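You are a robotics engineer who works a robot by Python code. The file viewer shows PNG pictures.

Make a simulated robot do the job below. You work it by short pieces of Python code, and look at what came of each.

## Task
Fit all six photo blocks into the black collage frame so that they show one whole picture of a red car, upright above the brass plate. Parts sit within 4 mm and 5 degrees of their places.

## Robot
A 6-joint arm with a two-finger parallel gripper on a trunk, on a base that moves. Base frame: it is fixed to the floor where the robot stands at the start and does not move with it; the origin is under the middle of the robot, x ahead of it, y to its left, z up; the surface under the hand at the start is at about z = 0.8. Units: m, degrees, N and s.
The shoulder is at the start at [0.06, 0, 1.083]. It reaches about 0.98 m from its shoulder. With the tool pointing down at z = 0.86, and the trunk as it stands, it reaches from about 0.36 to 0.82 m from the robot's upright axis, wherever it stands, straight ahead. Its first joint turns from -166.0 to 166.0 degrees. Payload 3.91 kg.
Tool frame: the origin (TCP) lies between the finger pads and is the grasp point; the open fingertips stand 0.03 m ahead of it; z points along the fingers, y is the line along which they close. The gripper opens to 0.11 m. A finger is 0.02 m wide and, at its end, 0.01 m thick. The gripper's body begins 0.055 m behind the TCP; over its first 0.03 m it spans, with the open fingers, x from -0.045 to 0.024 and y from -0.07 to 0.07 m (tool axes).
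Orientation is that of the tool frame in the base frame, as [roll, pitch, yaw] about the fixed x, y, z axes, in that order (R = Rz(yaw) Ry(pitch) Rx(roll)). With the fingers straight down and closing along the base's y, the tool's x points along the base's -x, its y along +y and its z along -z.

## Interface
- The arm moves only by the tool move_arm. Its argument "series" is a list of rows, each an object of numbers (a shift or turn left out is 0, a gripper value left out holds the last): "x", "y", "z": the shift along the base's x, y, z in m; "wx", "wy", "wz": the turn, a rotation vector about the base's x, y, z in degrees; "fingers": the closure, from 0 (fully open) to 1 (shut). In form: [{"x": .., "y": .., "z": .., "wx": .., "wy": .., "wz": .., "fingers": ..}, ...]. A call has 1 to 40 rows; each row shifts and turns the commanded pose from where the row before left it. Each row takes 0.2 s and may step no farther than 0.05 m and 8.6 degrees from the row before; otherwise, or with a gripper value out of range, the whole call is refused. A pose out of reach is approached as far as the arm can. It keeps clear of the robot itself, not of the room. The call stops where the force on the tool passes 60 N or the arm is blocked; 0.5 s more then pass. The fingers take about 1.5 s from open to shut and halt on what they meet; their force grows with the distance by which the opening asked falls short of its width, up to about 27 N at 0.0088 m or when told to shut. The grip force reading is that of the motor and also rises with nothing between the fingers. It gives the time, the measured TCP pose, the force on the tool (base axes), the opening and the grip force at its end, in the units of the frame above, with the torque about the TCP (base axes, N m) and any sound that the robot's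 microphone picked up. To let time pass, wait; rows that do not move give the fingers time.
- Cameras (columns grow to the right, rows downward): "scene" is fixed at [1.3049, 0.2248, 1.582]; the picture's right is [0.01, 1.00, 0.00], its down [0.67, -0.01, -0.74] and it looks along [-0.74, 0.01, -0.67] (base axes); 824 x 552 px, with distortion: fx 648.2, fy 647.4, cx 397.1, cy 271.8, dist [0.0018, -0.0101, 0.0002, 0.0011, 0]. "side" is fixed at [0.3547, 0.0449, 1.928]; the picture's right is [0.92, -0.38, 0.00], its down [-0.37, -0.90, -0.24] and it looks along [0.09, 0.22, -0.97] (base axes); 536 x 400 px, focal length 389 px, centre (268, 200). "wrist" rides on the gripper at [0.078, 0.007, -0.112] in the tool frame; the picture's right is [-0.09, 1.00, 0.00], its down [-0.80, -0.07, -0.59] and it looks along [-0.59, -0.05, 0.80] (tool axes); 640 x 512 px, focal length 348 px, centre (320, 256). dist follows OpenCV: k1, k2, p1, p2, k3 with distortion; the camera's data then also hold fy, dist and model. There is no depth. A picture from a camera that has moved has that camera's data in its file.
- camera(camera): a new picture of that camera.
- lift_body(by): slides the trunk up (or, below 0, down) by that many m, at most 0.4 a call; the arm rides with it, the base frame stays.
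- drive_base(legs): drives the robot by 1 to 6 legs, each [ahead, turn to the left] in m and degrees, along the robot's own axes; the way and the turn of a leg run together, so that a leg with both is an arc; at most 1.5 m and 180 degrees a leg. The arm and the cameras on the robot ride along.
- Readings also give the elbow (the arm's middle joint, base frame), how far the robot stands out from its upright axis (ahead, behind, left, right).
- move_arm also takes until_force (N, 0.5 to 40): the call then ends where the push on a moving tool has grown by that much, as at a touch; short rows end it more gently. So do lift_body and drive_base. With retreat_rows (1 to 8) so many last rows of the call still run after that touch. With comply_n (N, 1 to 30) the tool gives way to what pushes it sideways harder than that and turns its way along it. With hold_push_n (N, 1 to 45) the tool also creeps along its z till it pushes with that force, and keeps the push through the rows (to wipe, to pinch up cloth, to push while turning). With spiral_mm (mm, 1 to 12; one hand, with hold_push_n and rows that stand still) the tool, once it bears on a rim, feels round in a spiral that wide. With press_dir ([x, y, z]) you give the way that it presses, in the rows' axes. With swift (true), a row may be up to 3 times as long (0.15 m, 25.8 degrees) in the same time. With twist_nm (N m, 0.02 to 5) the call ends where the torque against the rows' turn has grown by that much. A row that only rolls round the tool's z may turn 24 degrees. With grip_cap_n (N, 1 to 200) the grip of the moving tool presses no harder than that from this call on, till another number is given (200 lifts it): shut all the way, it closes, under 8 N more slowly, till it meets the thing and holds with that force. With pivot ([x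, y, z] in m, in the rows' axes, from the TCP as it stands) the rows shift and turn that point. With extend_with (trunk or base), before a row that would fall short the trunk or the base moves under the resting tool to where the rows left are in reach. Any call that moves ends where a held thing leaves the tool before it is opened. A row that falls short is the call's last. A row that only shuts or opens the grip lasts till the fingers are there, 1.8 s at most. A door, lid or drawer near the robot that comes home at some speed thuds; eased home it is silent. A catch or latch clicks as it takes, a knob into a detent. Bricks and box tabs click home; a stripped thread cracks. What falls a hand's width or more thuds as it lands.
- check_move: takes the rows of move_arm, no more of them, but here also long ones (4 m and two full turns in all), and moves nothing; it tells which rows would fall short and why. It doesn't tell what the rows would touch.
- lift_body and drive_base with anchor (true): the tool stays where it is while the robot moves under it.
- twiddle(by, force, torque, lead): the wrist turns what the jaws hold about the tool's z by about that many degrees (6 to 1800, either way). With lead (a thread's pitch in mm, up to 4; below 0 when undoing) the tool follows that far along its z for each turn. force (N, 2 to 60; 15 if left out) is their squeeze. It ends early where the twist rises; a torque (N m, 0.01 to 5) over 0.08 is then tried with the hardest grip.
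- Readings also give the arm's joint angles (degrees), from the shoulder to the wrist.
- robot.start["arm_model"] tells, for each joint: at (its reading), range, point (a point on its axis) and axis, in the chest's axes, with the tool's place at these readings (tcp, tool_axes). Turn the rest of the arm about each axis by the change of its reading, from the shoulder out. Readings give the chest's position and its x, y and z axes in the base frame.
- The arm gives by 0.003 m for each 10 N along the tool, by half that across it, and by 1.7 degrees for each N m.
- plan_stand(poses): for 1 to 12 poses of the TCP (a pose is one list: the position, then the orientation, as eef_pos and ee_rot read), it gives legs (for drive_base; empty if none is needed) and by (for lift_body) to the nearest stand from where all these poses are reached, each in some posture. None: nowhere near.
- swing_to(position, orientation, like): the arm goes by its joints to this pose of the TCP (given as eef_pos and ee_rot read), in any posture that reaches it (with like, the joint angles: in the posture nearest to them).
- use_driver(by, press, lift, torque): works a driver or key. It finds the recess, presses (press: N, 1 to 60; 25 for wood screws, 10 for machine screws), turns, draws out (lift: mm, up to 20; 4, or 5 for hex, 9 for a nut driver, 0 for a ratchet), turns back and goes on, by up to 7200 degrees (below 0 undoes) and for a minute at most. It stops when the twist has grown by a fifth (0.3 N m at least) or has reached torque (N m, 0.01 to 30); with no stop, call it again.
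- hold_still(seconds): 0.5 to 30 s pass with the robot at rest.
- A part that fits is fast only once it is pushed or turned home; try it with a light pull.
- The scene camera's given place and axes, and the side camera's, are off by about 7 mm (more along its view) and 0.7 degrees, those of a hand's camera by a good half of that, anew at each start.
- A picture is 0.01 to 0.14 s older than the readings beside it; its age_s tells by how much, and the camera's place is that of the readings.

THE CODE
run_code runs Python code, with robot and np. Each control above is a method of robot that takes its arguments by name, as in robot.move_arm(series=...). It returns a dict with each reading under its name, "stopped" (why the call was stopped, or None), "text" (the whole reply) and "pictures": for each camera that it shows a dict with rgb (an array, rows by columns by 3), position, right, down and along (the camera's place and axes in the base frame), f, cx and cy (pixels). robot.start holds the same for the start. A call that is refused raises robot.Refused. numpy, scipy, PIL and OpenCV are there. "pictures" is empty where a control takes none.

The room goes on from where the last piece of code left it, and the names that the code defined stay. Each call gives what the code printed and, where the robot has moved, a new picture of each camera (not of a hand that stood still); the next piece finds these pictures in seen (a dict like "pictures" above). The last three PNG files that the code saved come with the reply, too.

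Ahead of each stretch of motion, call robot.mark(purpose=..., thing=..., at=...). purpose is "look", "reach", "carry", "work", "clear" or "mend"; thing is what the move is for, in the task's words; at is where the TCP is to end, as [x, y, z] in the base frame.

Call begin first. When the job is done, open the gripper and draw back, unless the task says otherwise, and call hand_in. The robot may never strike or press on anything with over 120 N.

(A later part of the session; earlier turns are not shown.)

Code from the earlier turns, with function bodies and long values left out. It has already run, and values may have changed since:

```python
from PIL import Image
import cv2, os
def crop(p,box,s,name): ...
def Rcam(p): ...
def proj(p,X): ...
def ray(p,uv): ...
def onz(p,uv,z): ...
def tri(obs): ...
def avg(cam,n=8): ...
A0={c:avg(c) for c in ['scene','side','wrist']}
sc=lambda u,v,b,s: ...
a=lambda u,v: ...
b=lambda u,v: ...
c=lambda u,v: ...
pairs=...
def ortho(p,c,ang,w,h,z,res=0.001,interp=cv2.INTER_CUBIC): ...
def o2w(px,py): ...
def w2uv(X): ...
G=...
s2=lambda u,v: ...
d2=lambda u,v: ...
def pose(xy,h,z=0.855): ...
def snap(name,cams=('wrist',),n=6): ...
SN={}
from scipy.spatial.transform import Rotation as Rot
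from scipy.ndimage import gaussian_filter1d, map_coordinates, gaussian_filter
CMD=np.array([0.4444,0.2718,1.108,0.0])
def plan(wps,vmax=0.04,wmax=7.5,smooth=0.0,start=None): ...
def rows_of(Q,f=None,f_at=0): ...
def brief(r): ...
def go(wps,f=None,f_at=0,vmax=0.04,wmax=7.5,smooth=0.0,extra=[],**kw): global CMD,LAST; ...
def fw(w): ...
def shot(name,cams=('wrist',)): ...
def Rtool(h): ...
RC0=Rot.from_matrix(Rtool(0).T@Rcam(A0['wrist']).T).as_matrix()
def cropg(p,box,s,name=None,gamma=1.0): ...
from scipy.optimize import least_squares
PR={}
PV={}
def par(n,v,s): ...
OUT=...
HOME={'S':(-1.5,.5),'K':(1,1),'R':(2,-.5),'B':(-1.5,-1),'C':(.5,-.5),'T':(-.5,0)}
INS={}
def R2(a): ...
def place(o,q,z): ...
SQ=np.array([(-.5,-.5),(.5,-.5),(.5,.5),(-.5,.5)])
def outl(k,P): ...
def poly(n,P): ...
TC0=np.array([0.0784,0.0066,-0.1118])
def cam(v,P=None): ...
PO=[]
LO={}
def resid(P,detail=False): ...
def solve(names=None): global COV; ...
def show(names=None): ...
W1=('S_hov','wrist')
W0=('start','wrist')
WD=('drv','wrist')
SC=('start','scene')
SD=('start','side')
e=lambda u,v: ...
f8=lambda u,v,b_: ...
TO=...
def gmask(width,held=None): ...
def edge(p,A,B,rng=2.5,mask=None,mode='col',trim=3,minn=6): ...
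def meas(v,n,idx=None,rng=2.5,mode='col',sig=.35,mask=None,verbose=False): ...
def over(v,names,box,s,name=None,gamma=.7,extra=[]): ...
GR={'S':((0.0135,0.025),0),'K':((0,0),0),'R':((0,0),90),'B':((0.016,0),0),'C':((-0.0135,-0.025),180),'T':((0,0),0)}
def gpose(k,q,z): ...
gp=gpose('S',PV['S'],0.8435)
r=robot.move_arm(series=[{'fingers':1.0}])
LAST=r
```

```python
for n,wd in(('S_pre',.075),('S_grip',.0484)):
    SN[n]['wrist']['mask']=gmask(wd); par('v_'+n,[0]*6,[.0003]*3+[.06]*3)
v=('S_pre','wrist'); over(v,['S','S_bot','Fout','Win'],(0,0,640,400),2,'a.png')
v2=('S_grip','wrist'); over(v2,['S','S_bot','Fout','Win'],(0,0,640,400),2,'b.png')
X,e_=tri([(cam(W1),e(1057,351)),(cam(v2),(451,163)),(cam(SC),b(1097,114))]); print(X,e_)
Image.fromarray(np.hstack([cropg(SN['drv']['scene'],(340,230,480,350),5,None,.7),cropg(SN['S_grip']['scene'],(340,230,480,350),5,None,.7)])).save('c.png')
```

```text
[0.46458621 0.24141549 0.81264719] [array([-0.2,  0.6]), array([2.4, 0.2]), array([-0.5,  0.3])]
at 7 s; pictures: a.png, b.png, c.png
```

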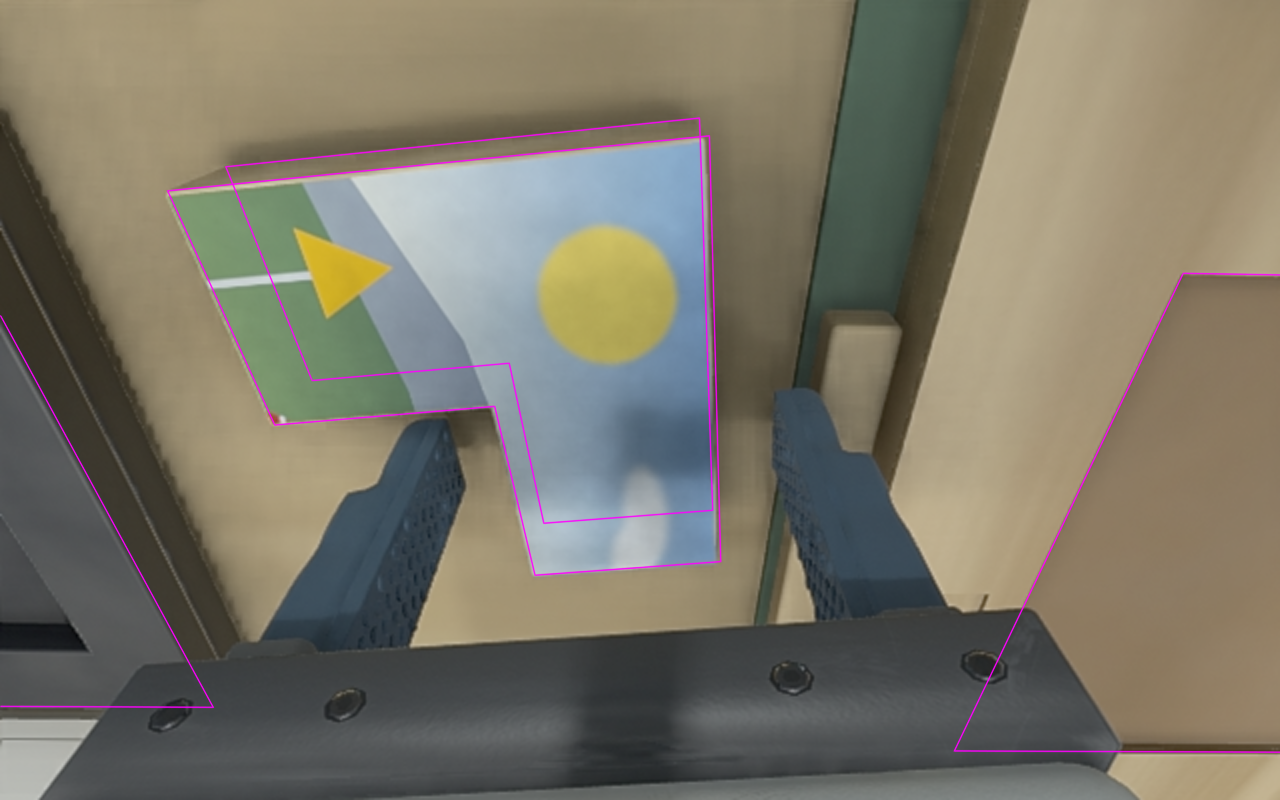

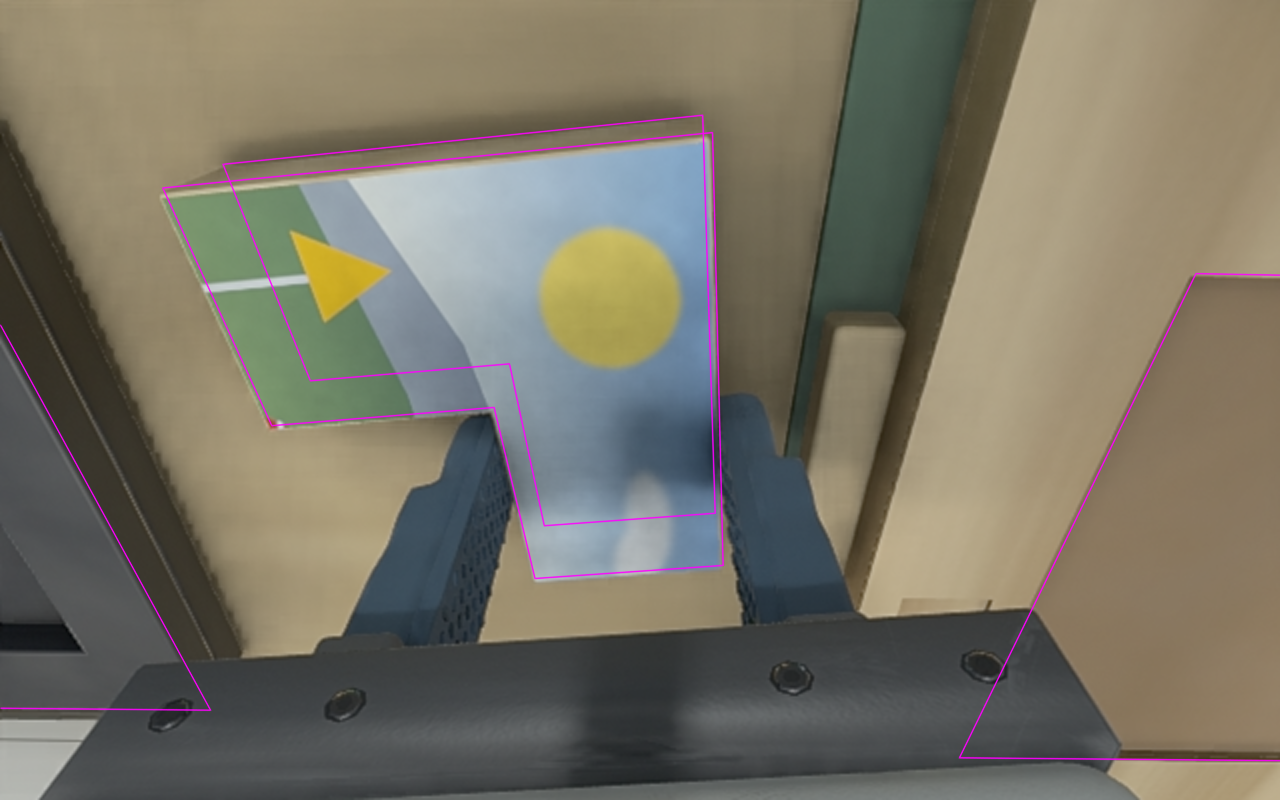

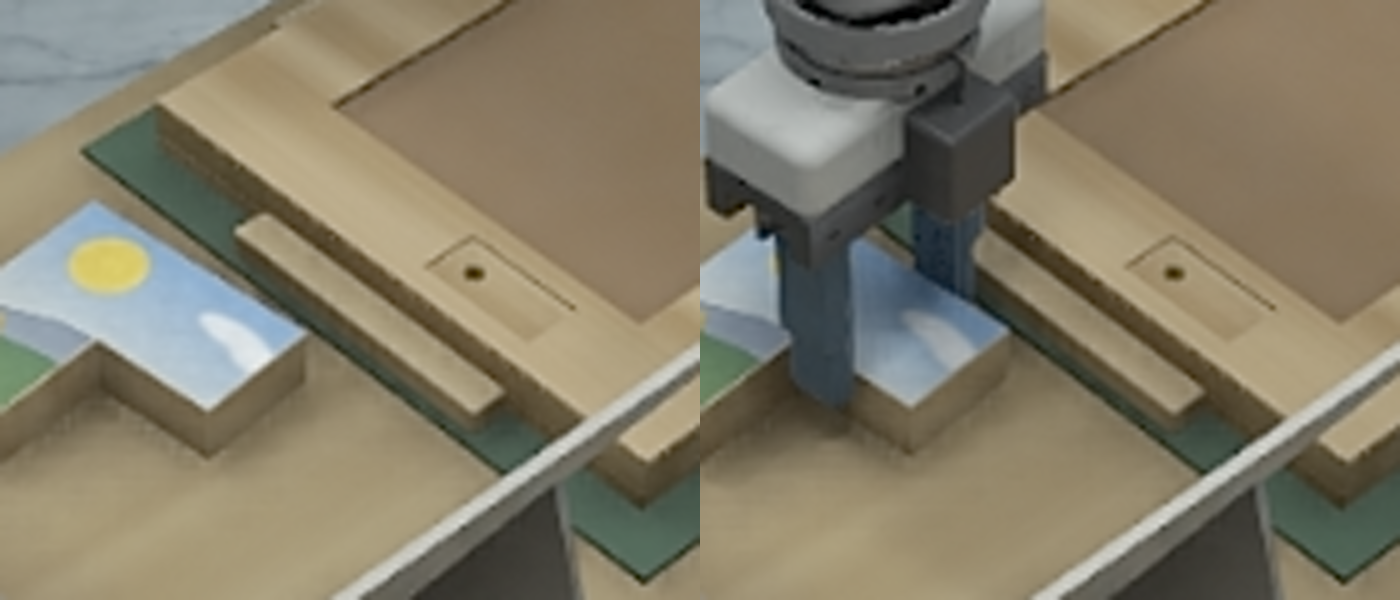

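```python
for n in list(PR):
    if n.startswith('v_'): PR[n]=(PR[n][0],np.array([.0005]*3+[.08]*3))
def newview(n,wd,held=None):
    SN[n]['wrist']['mask']=gmask(wd,held); par('v_'+n,[0]*6,[.0005]*3+[.08]*3); return (n,'wrist')
for v_ in (v,v2):
    meas(v_,'Win',[0,1,2],mode='up',rng=3.5); meas(v_,'Fout',[2],mode='up',rng=3.5); meas(v_,'Fout',[3],mode='dn',rng=3.5); meas(v_,'Fin',[2,3],mode='up',rng=3.5); meas(v_,'Ffl',[2],mode='dn',rng=3.5)
meas(v,'S',sig=.6); meas(v,'S_bot',[5],mode='up',sig=.6)
CORE=['c_wrist','c_scene','c_side','i_wrist','pitch','inset','ztop','ztab','zrim','zfl','F','Fin','Fout']
solve(); show(CORE+['v_S_pre','v_S_grip'])
OFF={'S':(-.0004,.0005),'K':(.0003,.0005),'R':(.0005,-.0003),'B':(-.0005,-.0005),'C':(.0002,-.0004),'T':(0,0)}
def home(k):
    F=PV['F']; return np.r_[F[:2]+R2(F[2])@(np.array(HOME[k])*.05+OFF[k]),F[2]]
tp=gpose('S',home('S'),0.8745); print(tp)
robot.mark(purpose='carry',thing='photo block with the sun',at=[tp[0],tp[1],0.856])
c0=CMD.copy()
go([[c0[0],c0[1],0.905,c0[3]],[tp[0],tp[1],0.905,tp[3]],tp],smooth=0.5)
o=shot('S_over',('wrist','scene'))
```

```text
cost 183.2 n 476
c_wrist [ 0.0058 -0.0038 -0.0044  0.1138  0.202   0.0749] +- [0.0006 0.0006 0.001  0.0884 0.1014 0.0987]
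c_scene [ 0.0096  0.0019  0.0024 -0.3652  0.1944 -0.0057] +- [0.0026 0.0018 0.0025 0.0795 0.1321 0.0918]
c_side [-0.0016  0.0048 -0.0045  0.3467  0.0652 -0.2381] +- [0.0041 0.0038 0.0026 0.1854 0.1983 0.1304]
i_wrist [ 0.0529 -0.4711 -0.5042  0.0002] +- [0.2902 0.3606 0.3711 0.0005]
pitch [0.0499] +- [0.0002]
inset [0.0006] +- [0.0001]
ztop [0.8219] +- [0.0011]
ztab [0.7995] +- [0.0011]
zrim [0.8236] +- [0.0011]
zfl [0.8126] +- [0.0011]
F [  0.701    0.0013 -48.5732] +- [0.001  0.0009 0.1364]
Fin [0.2515 0.152 ] +- [0.0009 0.0005]
Fout [0.3009 0.2017] +- [0.001  0.0006]
v_S_pre [ 0.0001 -0.0001  0.0002  0.0159  0.0262 -0.0377] +- [0.0003 0.0003 0.0003 0.0614 0.0595 0.0455]
v_S_grip [ 0.0003 -0.0002 -0.0001  0.0146  0.07   -0.0341] +- [0.0003 0.0003 0.0003 0.0626 0.0624 0.0464]
[  0.69790604   0.08117428   0.8745     -48.5732303 ]
cmd [  0.6979   0.0812   0.8745 -48.5732] 18 rows
{'stopped': None, 'clock': 10.8, 'eef_pos': [0.6976, 0.0826, 0.8748], 'ee_rot': [180.0, 0.0, 131.5], 'ft_force': [-0.1, 0.3, 0.7], 'torque': [-0.01, -0.03, 0.02], 'width': 0.0484, 'finger_force': 26.2, 'joint angles': [-8.8, 40.8, 0.0, 104.1, -0.1, 35.1, 57.3], 'trunk travel left (down, up)': [-0.508, 0.102]} []
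cam in cmd tool [ 0.0777  0.0056 -0.113 ] rot [ 0.06 -0.01  0.02]
at 11 s; pictures: scene, wrist, side
```

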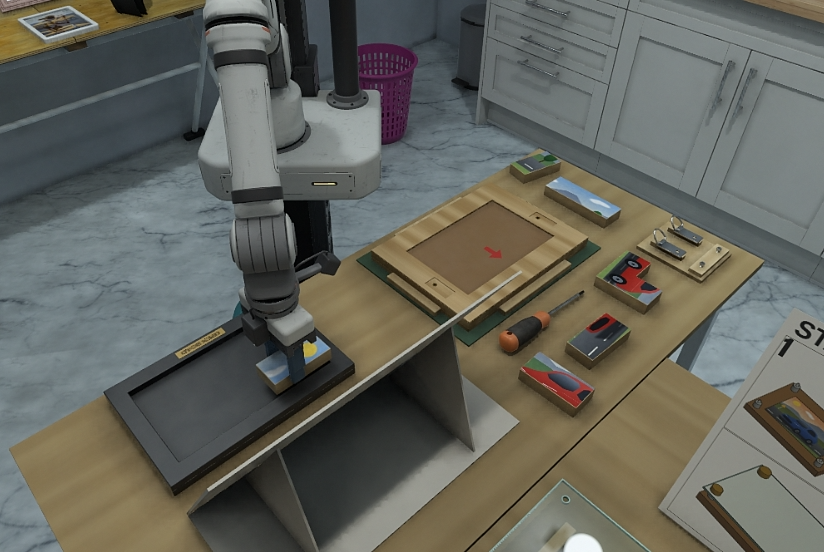

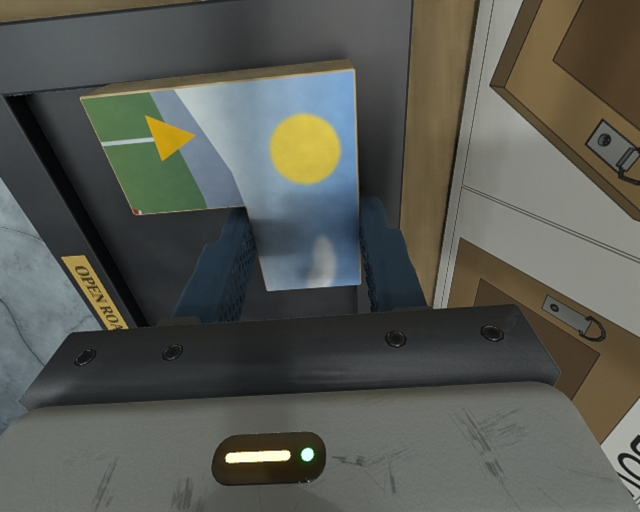

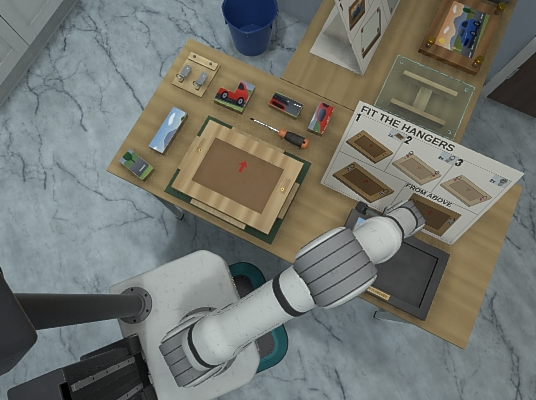

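```python
_poly0=poly
def poly(n,P):
    if n[1:3]=='_h':
        bot=n.endswith('_bot'); q=P[n[:-4] if bot else n]; o=outl(n[0],P); o3=np.c_[o,np.full(len(o),-(P['ztop'][0]-P['ztab'][0]) if bot else 0.)]
        o3=o3@cv2.Rodrigues(np.radians([q[4],q[5],0.]))[0].T
        return np.c_[o3[:,:2]@R2(q[2]).T+q[:2],o3[:,2]+q[3]]
    return _poly0(n,P)
def held_init(k,name,zgrip):
    g,dh=GR[k]; an=CMD[3]-dh; xy=CMD[:2]-R2(an)@np.array(g)
    par(name,[xy[0],xy[1],an,CMD[2]-zgrip+PV['ztop'][0],0,0],[.01,.01,3,.0007,.2,.2])
def hmask(v,names,base=True,d=9):
    p=cam(v); m=np.zeros(p['fl'].shape[:2],np.uint8)
    for name in names:
        t=proj(p,poly(name,PV)); bb=proj(p,poly(name+'_bot',PV)); cv2.fillPoly(m,[t.round().astype(np.int32)],1)
        for i in range(len(t)): j=(i+1)%len(t); cv2.fillPoly(m,[np.array([t[i],t[j],bb[j],bb[i]]).round().astype(np.int32)],1)
    m=cv2.dilate(m,np.ones((d,d),np.uint8))
    return m|p['mask'] if base and 'mask' in p else m
def inframe(q,k):
    F=PV['F']; return np.r_[(R2(-F[2])@(q[:2]-F[:2])-np.array(HOME[k])*.05)*1000,(q[2]-F[2]+180)%360-180]
def res_of(v):
    print([(nm[1],nm[2],(r_*nm[3]).round(1).tolist()) for nm,r_ in resid(PV,True) if nm[0]==v])
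v=newview('S_over',.0484); held_init('S','S_h',0.8435)
for it in range(2):
    meas(v,'S_h',sig=.6,rng=4 if it==0 else 2.5); m=hmask(v,['S_h'])
    meas(v,'Fin',[0,2,3],mode='up',mask=m,rng=4); meas(v,'Ffl',[0],mode='dn',mask=m,rng=4); meas(v,'Fout',[0,2],mode='up',mask=m,rng=4); meas(v,'Fout',[3],mode='dn',mask=m,rng=4)
    solve()
show(CORE+['S_h','v_S_over']); res_of(v); print(inframe(PV['S_h'],'S'))
over(v,['S_h','S_h_bot','Fin','Ffl','Fout'],(0,0,480,340),3,'a.png',.55)
cropg(cam(v),(0,0,480,340),3,'b.png',.55)
over(('S_over','scene'),['S_h','S_h_bot','Fin','Fout'],(230,290,370,420),8,'c.png',.6)
```

```text
cost 242.4 n 502
cost 245.5 n 502
c_wrist [ 0.0068 -0.0044 -0.0038  0.0744  0.1213  0.1606] +- [0.0004 0.0005 0.0006 0.0785 0.0879 0.0854]
c_scene [ 0.0074  0.0016  0.0051 -0.3776  0.3264  0.0752] +- [0.0023 0.0016 0.002  0.0793 0.1188 0.0776]
c_side [-0.0021  0.0044 -0.0024  0.3298  0.0661 -0.1058] +- [0.0041 0.0038 0.0022 0.1852 0.1975 0.1107]
i_wrist [ 0.0384 -0.2976 -0.4041  0.0004] +- [0.2877 0.3536 0.3637 0.0005]
pitch [0.0498] +- [0.0001]
inset [0.0005] +- [0.0001]
ztop [0.8215] +- [0.0007]
ztab [0.7992] +- [0.0007]
zrim [0.8233] +- [0.0007]
zfl [0.8123] +- [0.0007]
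F [  0.6995   0.0016 -48.7094] +- [0.0006 0.0006 0.1124]
Fin [0.2507 0.1517] +- [0.0008 0.0004]
Fout [0.3006 0.2011] +- [0.0009 0.0005]
S_h [  0.6705   0.0746 -48.2888   0.8535  -0.0424   0.0315] +- [0.0005 0.0005 0.1863 0.0006 0.1866 0.1734]
v_S_over [ 0.0005 -0.0001  0.0005 -0.0208  0.0701  0.008 ] +- [0.0005 0.0004 0.0004 0.0673 0.0718 0.0666]
[('S_h', 'e0', [-0.1, -0.1]), ('S_h', 'e1', [-0.1, -0.1]), ('S_h', 'e2', [-0.0, -0.1]), ('S_h', 'e3', [0.2, 0.0]), ('S_h', 'e4', [-0.2, -0.1]), ('S_h', 'e5', [-0.0, -0.1]), ('Fin', 'e0', [-0.2, 0.2]), ('Fin', 'e2', [-0.3, -0.2]), ('Fin', 'e3', [5.3, 6.1]), ('Ffl', 'e0', [0.1, -0.0]), ('Fout', 'e0', [-0.1, 0.0]), ('Fout', 'e2', [0.1, 0.1]), ('Fout', 'e3', [-0.1, -1.5])]
[1.04279482 1.31502787 0.42060306]
at 11 s; pictures: a.png, b.png, c.png
```

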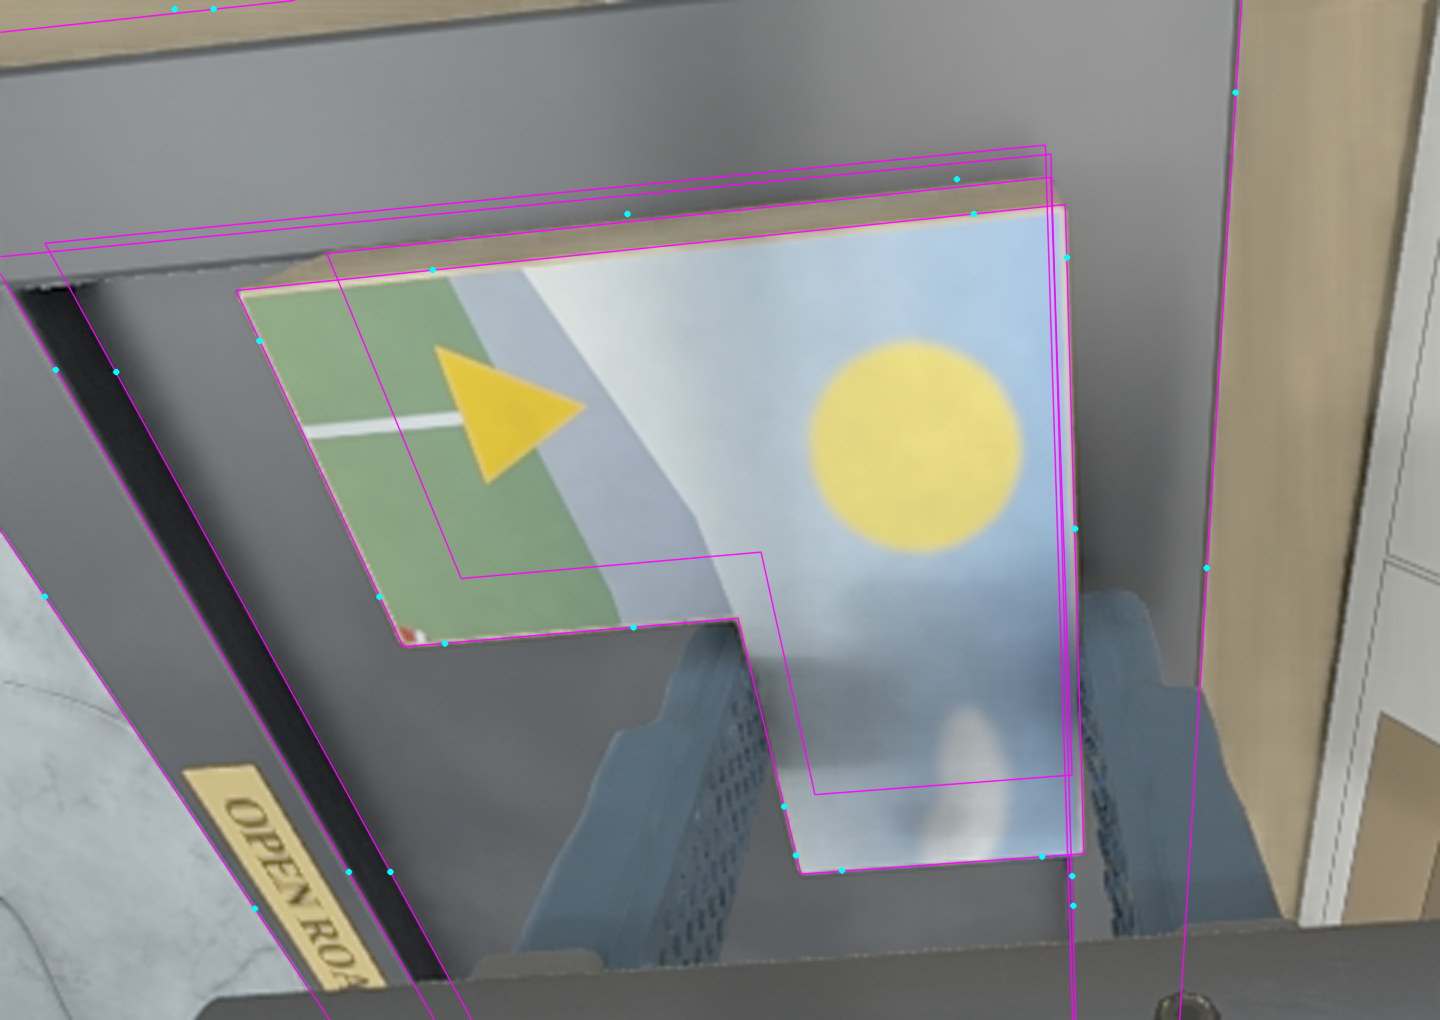

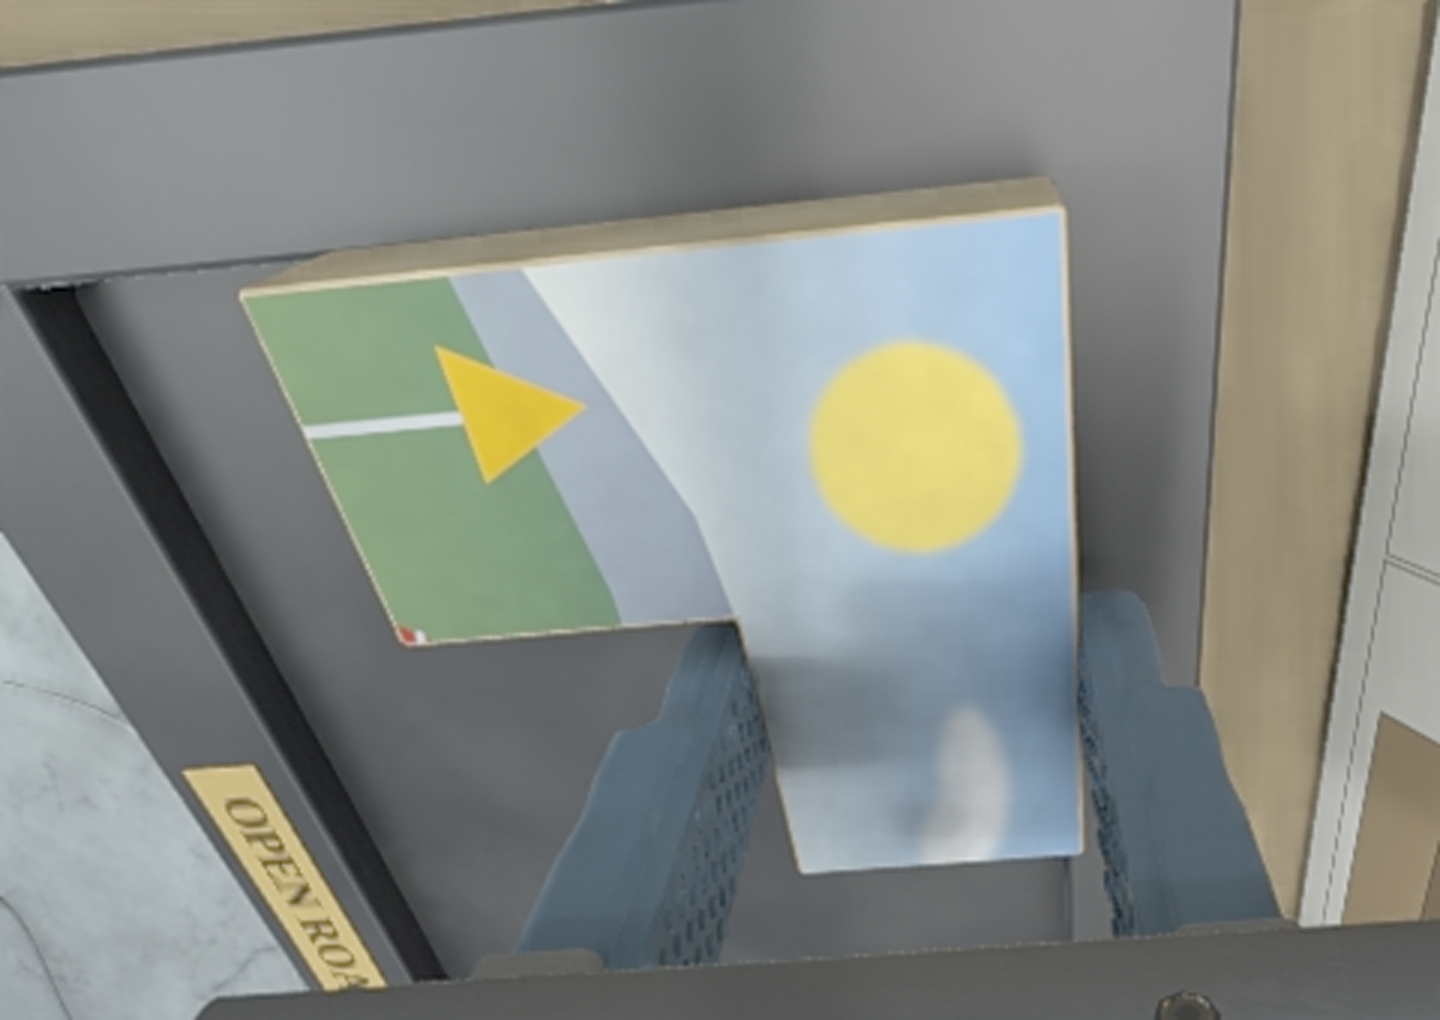

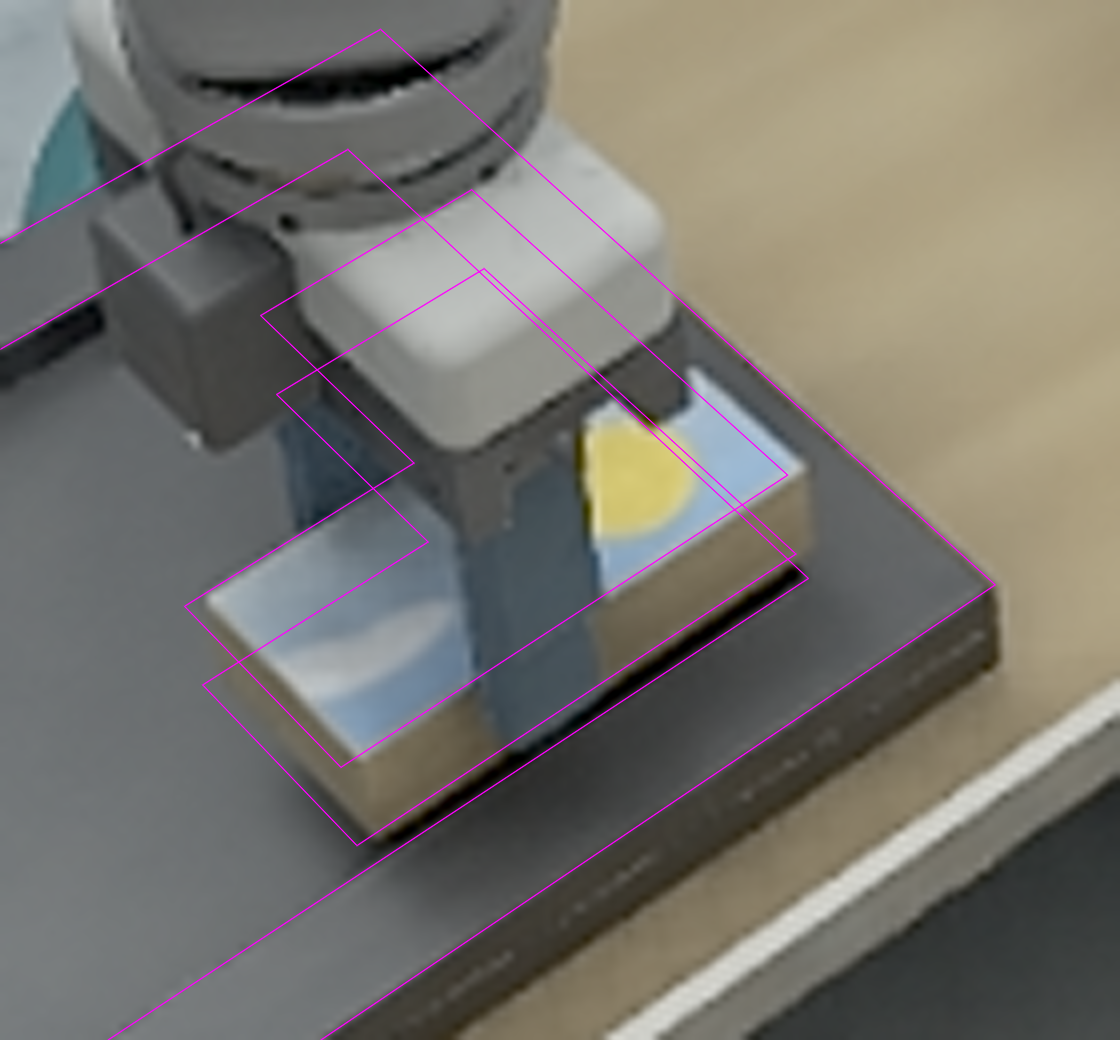

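```python
vs=('S_over','scene')
for key in [(v,'Fin',3),(v,'Fout',3)]: LO.pop(key,None)
meas(v,'Fout',[3],mode='up',rng=16,verbose=True)
s8=lambda u,w_:np.array(sc(u,w_,(230,290),8))
PO+= [(vs,'S_h',4,s8(358,757),.5),(vs,'S_h',5,s8(807,467),.5),(vs,'S_h',3,s8(203,597),.5)]
solve(); 
m=hmask(v,['S_h'],d=5); m[:,85:]=1
meas(v,'Fin',[3],mode='up',mask=m,rng=4,verbose=True); meas(v,'S_h_bot',[5],mode='dn',sig=.6,rng=2,verbose=True)
solve(); show(CORE+['S_h','fing']+[n for n in PR if n.startswith('v_')]); res_of(v); res_of(vs); print(inframe(PV['S_h'],'S'))
for nm,r_ in resid(PV,True):
    if np.abs(r_).max()>1.8 or nm[0]=='tool': print(nm,(r_*nm[3]).round(1))
over(v,['S_h','S_h_bot','Fin','Ffl','Fout'],(0,0,480,340),3,'a.png',.55)
over(vs,['S_h','S_h_bot','Fin','Fout'],(230,290,370,420),8,'c.png',.6)
```

```text
('S_over', 'wrist') Fout 3 (68, 33.1906623840332)
cost 198.0 n 506
('S_over', 'wrist') Fin 3 (58, 26.51712417602539)
('S_over', 'wrist') S_h_bot 5 (237, 19.422700881958008)
cost 199.3 n 510
c_wrist [ 0.0062 -0.0049 -0.0048  0.0937  0.0831  0.2061] +- [0.0004 0.0005 0.0006 0.077  0.0864 0.0852]
c_scene [ 0.006   0.0018  0.0015 -0.3707  0.3432  0.1145] +- [0.0022 0.0016 0.002  0.0783 0.1159 0.0775]
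c_side [-0.0021  0.0051 -0.006   0.3201  0.0746 -0.0622] +- [0.0041 0.0038 0.0022 0.1847 0.197  0.1106]
i_wrist [ 0.0415 -0.365  -0.6024  0.0001] +- [0.2869 0.3492 0.3617 0.0005]
pitch [0.05] +- [0.0001]
inset [0.0005] +- [0.0001]
ztop [0.8213] +- [0.0006]
ztab [0.7988] +- [0.0007]
zrim [0.823] +- [0.0006]
zfl [0.8119] +- [0.0007]
F [  0.6999  -0.0004 -48.7671] +- [0.0006 0.0006 0.112 ]
Fin [0.252  0.1524] +- [0.0008 0.0004]
Fout [0.3014 0.2021] +- [0.0009 0.0005]
S_h [  0.6688   0.0754 -48.3577   0.8535  -0.0555   0.0716] +- [0.0005 0.0005 0.1668 0.0006 0.1778 0.1646]
fing [-0.0004  0.0004  0.0003] +- [0.0001 0.0002 0.0005]
v_tool [ 0.      0.0007  0.0001 -0.0543  0.0035 -0.0628] +- [0.0004 0.0004 0.0005 0.0764 0.0746 0.0716]
v_start [-0.      0.0002  0.0002 -0.0095 -0.0631  0.0198] +- [0.0004 0.0004 0.0004 0.0589 0.0594 0.055 ]
v_drv [-0.      0.0002 -0.0002 -0.0494  0.017   0.0114] +- [0.0004 0.0004 0.0004 0.0582 0.0535 0.0494]
v_S_hov [-0.0004 -0.     -0.0005  0.0237 -0.0676  0.0723] +- [0.0003 0.0003 0.0003 0.0616 0.0586 0.0418]
v_S_pre [-0.     -0.0002  0.0002  0.0346  0.0212 -0.0377] +- [0.0003 0.0003 0.0003 0.0603 0.0589 0.0441]
v_S_grip [ 0.0002 -0.0003 -0.0001  0.0341  0.067  -0.0357] +- [0.0003 0.0003 0.0003 0.0616 0.0614 0.0451]
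v_S_over [ 0.0004 -0.0007  0.0001  0.0245  0.0256  0.041 ] +- [0.0005 0.0004 0.0004 0.0669 0.0704 0.0653]
[('S_h', 'e0', [-0.1, -0.2]), ('S_h', 'e1', [-0.2, -0.2]), ('S_h', 'e2', [-0.1, -0.2]), ('S_h', 'e3', [0.1, -0.1]), ('S_h', 'e4', [-0.1, -0.0]), ('S_h', 'e5', [0.3, 0.1]), ('Fin', 'e0', [-0.2, 0.1]), ('Fin', 'e2', [-0.2, -0.1]), ('Ffl', 'e0', [0.1, -0.0]), ('Fout', 'e0', [-0.1, 0.0]), ('Fout', 'e2', [0.2, -0.0]), ('Fout', 'e3', [0.0, 0.1]), ('Fin', 'e3', [-0.0, -0.1]), ('S_h_bot', 'e5', [-0.3, -0.2])]
[('S_h', 4, [-0.1, -0.0]), ('S_h', 5, [-0.6, -0.2]), ('S_h', 3, [-0.3, -0.1])]
[-2.58204935  1.57319159  0.40940516]
(('start', 'scene'), 'R', 'e2', 0.6184658438426491) [-1.6  0.8]
(('start', 'scene'), 'B', 'e2', 0.49400249142940716) [0.5 1. ]
(('start', 'scene'), 'T', 'e1', 0.5457051563317492) [-0.4  1. ]
(('start', 'side'), 'B', 'e2', 0.5288126862537028) [ 1.2 -0.6]
(('S_hov', 'wrist'), 'S', 'e0', 0.4853464994102625) [-0.5  1. ]
(('S_hov', 'wrist'), 'S', 'e1', 0.4827691350281717) [ 1.1 -0.2]
(('S_hov', 'wrist'), 'Fin', 'e3', 0.35564552554109036) [-0.7 -0.8]
(('drv', 'wrist'), 'B', 'e0', 0.47434164902525694) [-0.2  1.3]
(('S_grip', 'wrist'), 'Fout', 'e2', 0.4810289896553937) [-1.7 -1.7]
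(('S_pre', 'wrist'), 'S_bot', 'e5', 0.6177816243126254) [-2.  -1.7]
('tool', (0.01, -0.0375, 0.03), 0, 0.4) [ 0.2 -0.2]
('tool', (-0.01, -0.0375, 0.03), 0, 0.4) [0.3 0.2]
('tool', (0.01, 0.0375, 0.03), 0, 0.4) [-0.3 -0.2]
('tool', (-0.01, 0.0375, 0.03), 0, 0.6) [-0.1 -1. ]
('tool', (0.01, -0.055, 0.03), 0, 0.5) [-0.2  0.8]
('tool', (-0.01, -0.055, 0.03), 0, 0.5) [-0.3  0.5]
('tool', (0.01, 0.055, 0.03), 0, 0.6) [0.5 0.2]
('tool', (-0.01, 0.055, 0.03), 0, 0.5) [-0.2  0. ]
at 11 s; pictures: a.png, c.png
```

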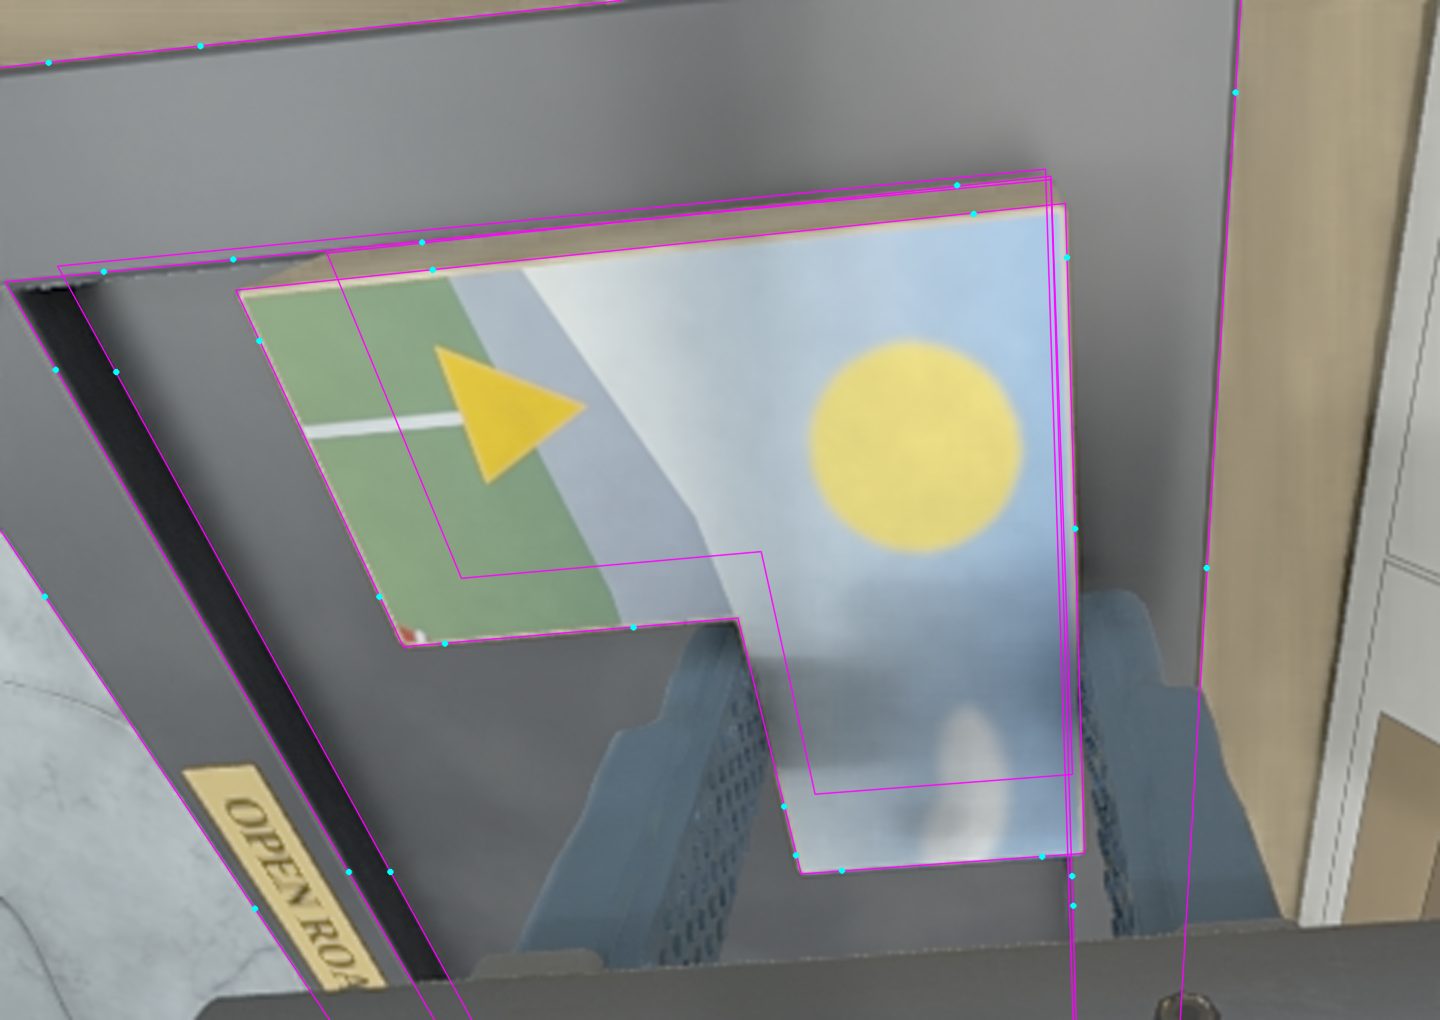

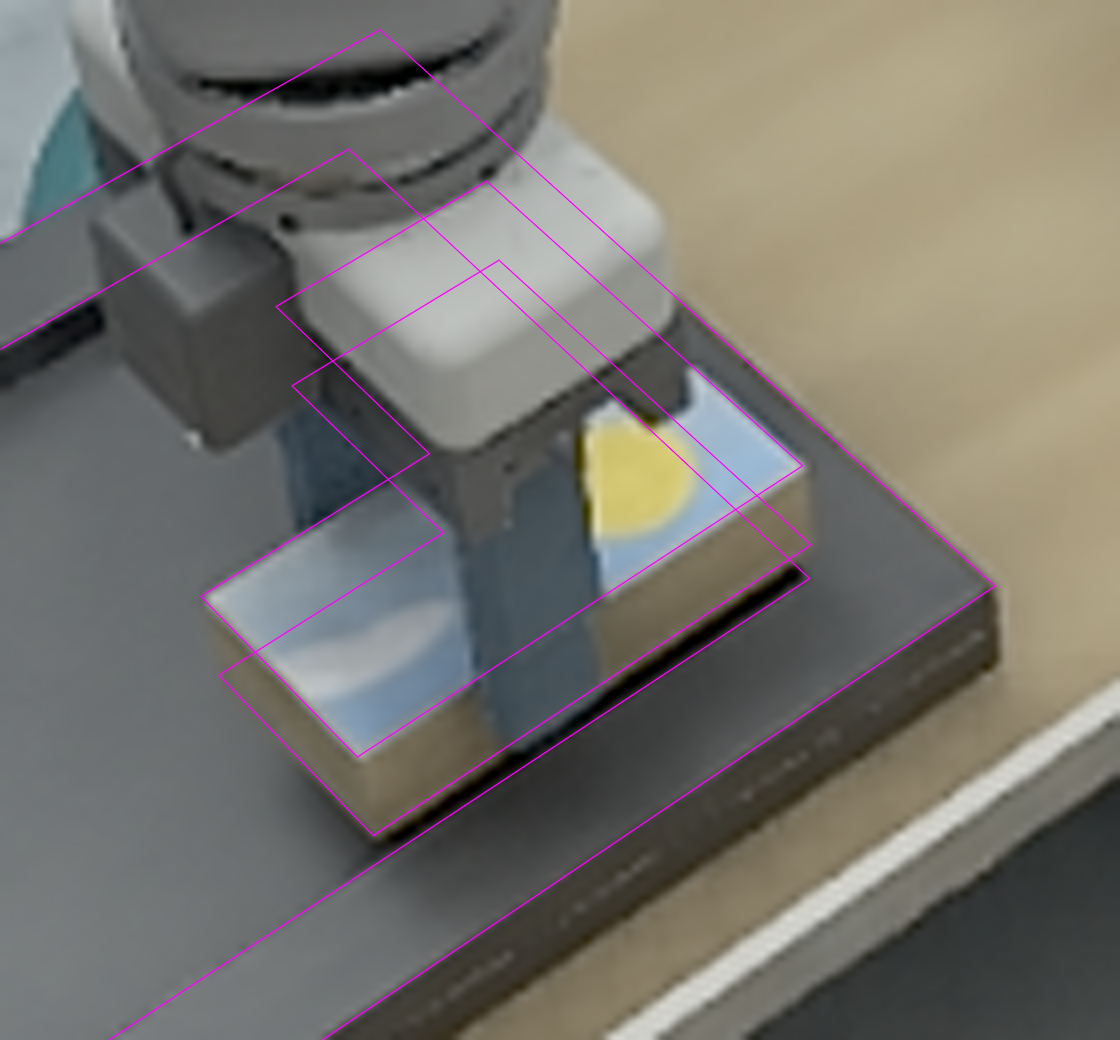

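```python
def corr(k,name,z,off=None):
    if off is not None: OFF[k]=off
    q=PV[name]; t=home(k); da=(t[2]-q[2]+180)%360-180
    xy=t[:2]+R2(da)@(CMD[:2]-q[:2]); print('correction mm (frame axes)',(R2(-PV['F'][2])@(xy-CMD[:2])*1000).round(2),round(da,2))
    return np.array([xy[0],xy[1],z,CMD[3]+da])
def held_move(name,new,c0):
    q=PV[name].copy(); da=CMD[3]-c0[3]; q[:2]=CMD[:2]+R2(da)@(q[:2]-c0[:2]); q[2]+=da; q[3]+=CMD[2]-c0[2]; par(new,q,[.01,.01,3,.0007,.15,.15])
c0=CMD.copy(); go([corr('S','S_h',0.869,(-.0003,.0004))],vmax=.01)
shot('S_over2',('wrist','scene')); v=newview('S_over2',.0484); held_move('S_h','S_h2',c0)
for it in range(2):
    rg=5 if it==0 else 2.5
    meas(v,'S_h2',sig=.6,rng=rg); m=hmask(v,['S_h2'],d=7)
    meas(v,'Fin',[0,2],mode='up',mask=m,rng=rg); meas(v,'Ffl',[0],mode='dn',mask=m,rng=rg); meas(v,'Fout',[0,2,3],mode='up',mask=m,rng=rg)
    m[:,80:]=1; meas(v,'Fin',[3],mode='up',mask=m,rng=rg)
    solve(['S_h2','v_S_over2'])
show(); res_of(v); print(inframe(PV['S_h2'],'S'))
over(v,['S_h2','S_h2_bot','Fin','Fout'],(0,0,480,340),3,'a.png',.55)
```

```text
correction mm (frame axes) [ 2.47 -1.28] -0.41
cmd [  0.6986   0.0785   0.869  -48.9826] 3 rows
{'stopped': None, 'clock': 11.8, 'eef_pos': [0.698, 0.0784, 0.8677], 'ee_rot': [-179.9, 0.1, 131.1], 'ft_force': [-1.2, -1.0, -1.0], 'torque': [-0.03, -0.01, -0.01], 'width': 0.0484, 'finger_force': 26.6, 'joint angles': [-8.5, 41.6, 0.0, 103.9, -0.1, 34.5, 57.6], 'trunk travel left (down, up)': [-0.508, 0.102]} []
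cam in cmd tool [ 0.0788  0.0065 -0.1123] rot [ 0.08 -0.06 -0.02]
cost 173.2 n 536
cost 173.2 n 536
S_h2 [  0.6701   0.0732 -48.7968   0.8476  -0.0499   0.0703] +- [0.0001 0.0002 0.1513 0.0003 0.1432 0.1366]
v_S_over2 [ 0.0003  0.0002  0.0007 -0.0296  0.0374  0.069 ] +- [0.0002 0.0002 0.0002 0.0616 0.0615 0.0578]
[('S_h2', 'e0', [0.1, 0.0]), ('S_h2', 'e1', [-0.1, -0.0]), ('S_h2', 'e2', [-0.0, -0.1]), ('S_h2', 'e3', [0.2, 0.0]), ('S_h2', 'e4', [-0.1, 0.1]), ('S_h2', 'e5', [0.0, -0.0]), ('Fin', 'e0', [-0.2, 0.1]), ('Fin', 'e2', [-0.3, -0.3]), ('Ffl', 'e0', [0.0, 0.0]), ('Fout', 'e0', [-0.1, -0.0]), ('Fout', 'e2', [0.0, 0.1]), ('Fout', 'e3', [-0.0, 0.1]), ('Fin', 'e3', [-0.1, -0.1])]
[-0.02894681  1.06214632 -0.02972291]
at 12 s; pictures: scene, wrist, side, a.png
```

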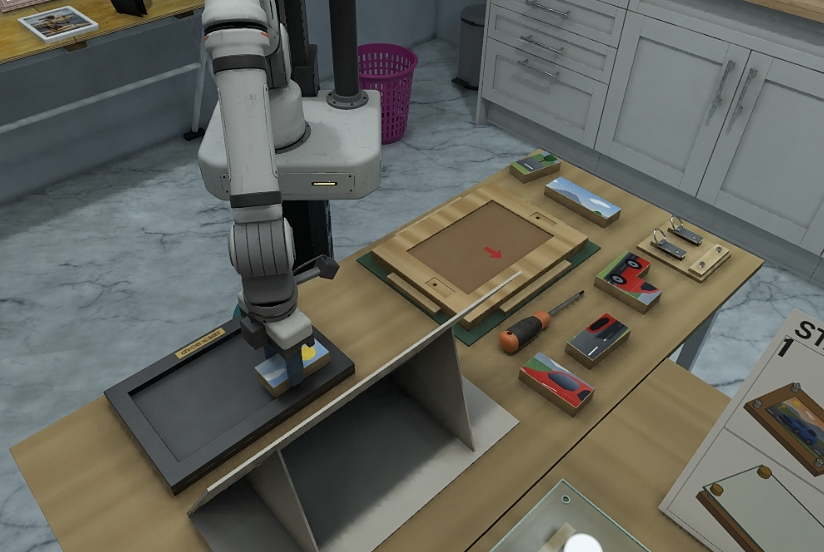

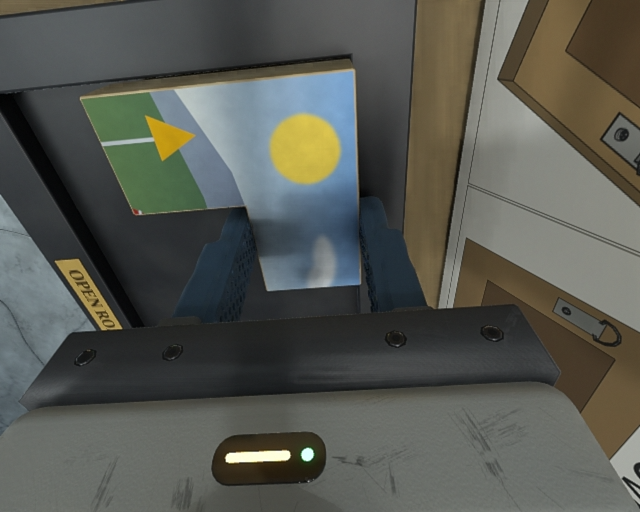

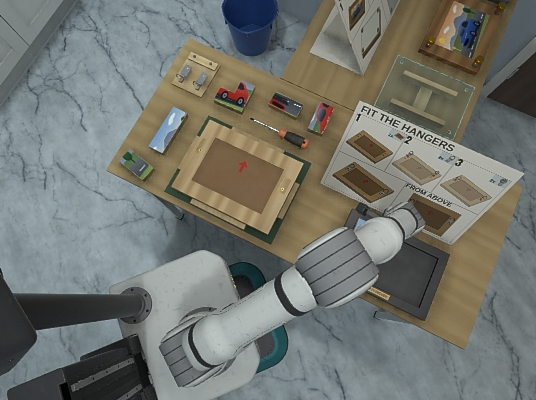

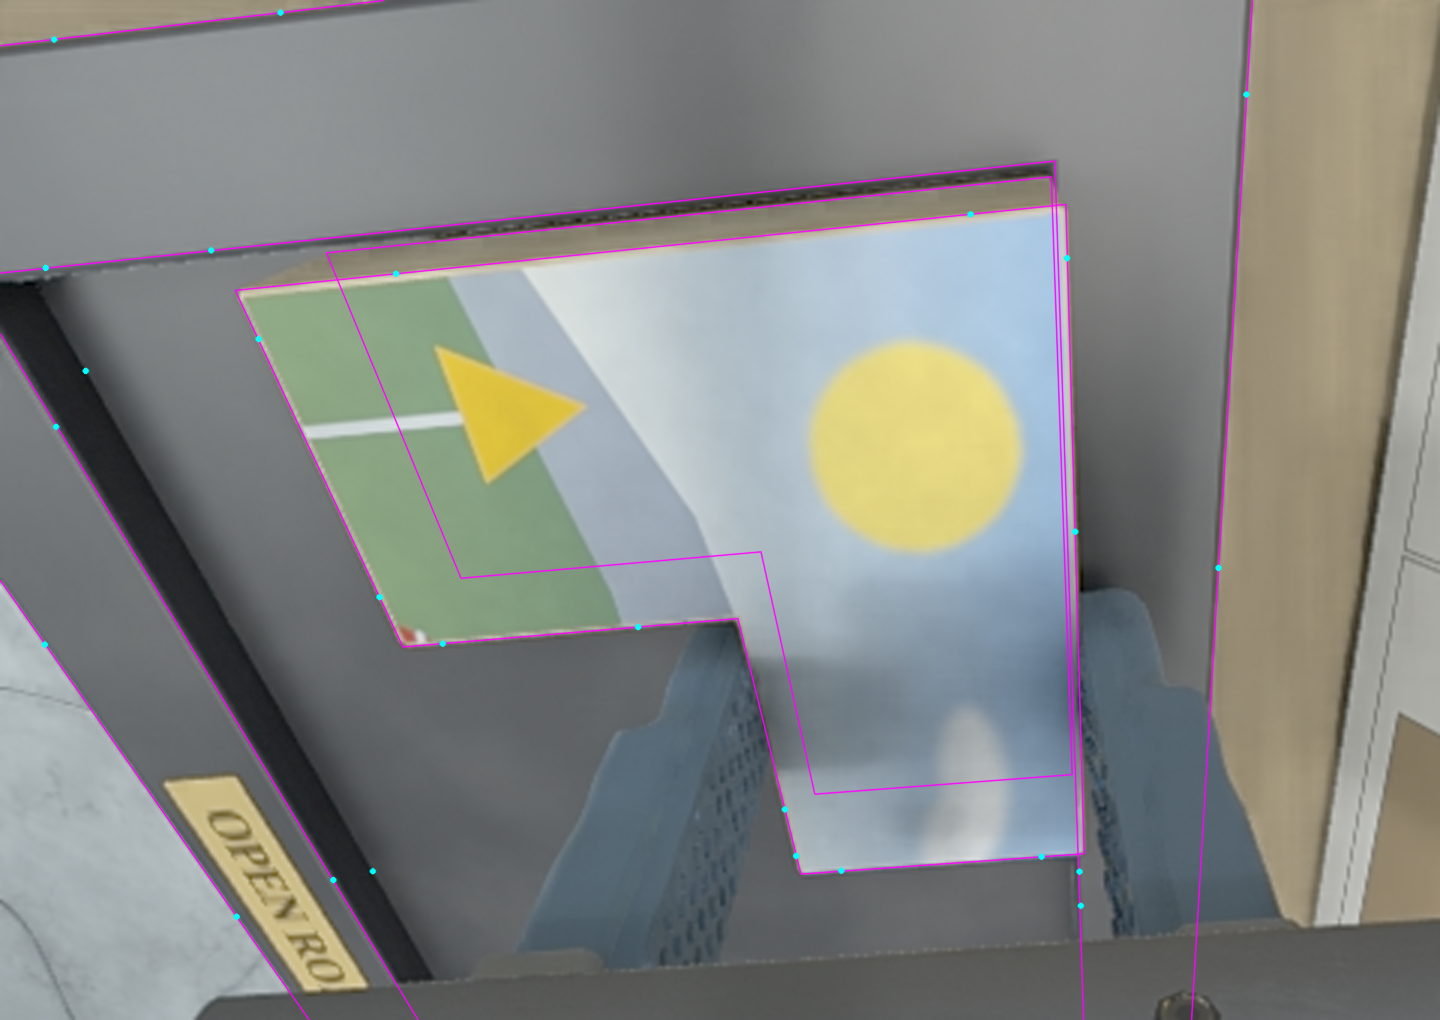

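```python
def lower(t,zend,uf=4,step=.003):
    global CMD,LAST
    n=int(np.ceil((t[2]-zend)/step)); Q=np.array([CMD,t]+[[t[0],t[1],z,t[3]] for z in np.linspace(t[2],zend,n+1)[1:]])
    r=robot.move_arm(series=rows_of(Q),until_force=uf); LAST=r; CMD=Q[-1].copy(); print('cmd',CMD.round(4)); brief(r); return r
c0=CMD.copy()
r=lower(corr('S','S_h2',0.868,(-.0001,.0001)),0.8555)
shot('S_down',('wrist','scene'));
```

```text
correction mm (frame axes) [-0.08 -0.95] 0.03
cmd [  0.6978   0.0779   0.8555 -48.9529]
{'stopped': "stopped in row 6: the force on the tool changed by as much as was asked; the commanded pose now lies on the row's line, as far along as the tool got", 'clock': 13.7, 'eef_pos': [0.6986, 0.0778, 0.8561], 'ee_rot': [-179.8, 0.0, 131.1], 'ft_force': [0.3, 0.2, -0.2], 'torque': [-0.01, -0.01, 0.0], 'width': 0.0484, 'finger_force': 26.6, 'joint angles': [-8.5, 42.8, 0.0, 103.9, -0.1, 33.3, 57.5], 'trunk travel left (down, up)': [-0.508, 0.102]} []
cam in cmd tool [ 0.0776  0.0075 -0.1142] rot [0.09 0.   0.04]
at 14 s; pictures: scene, wrist, side
```

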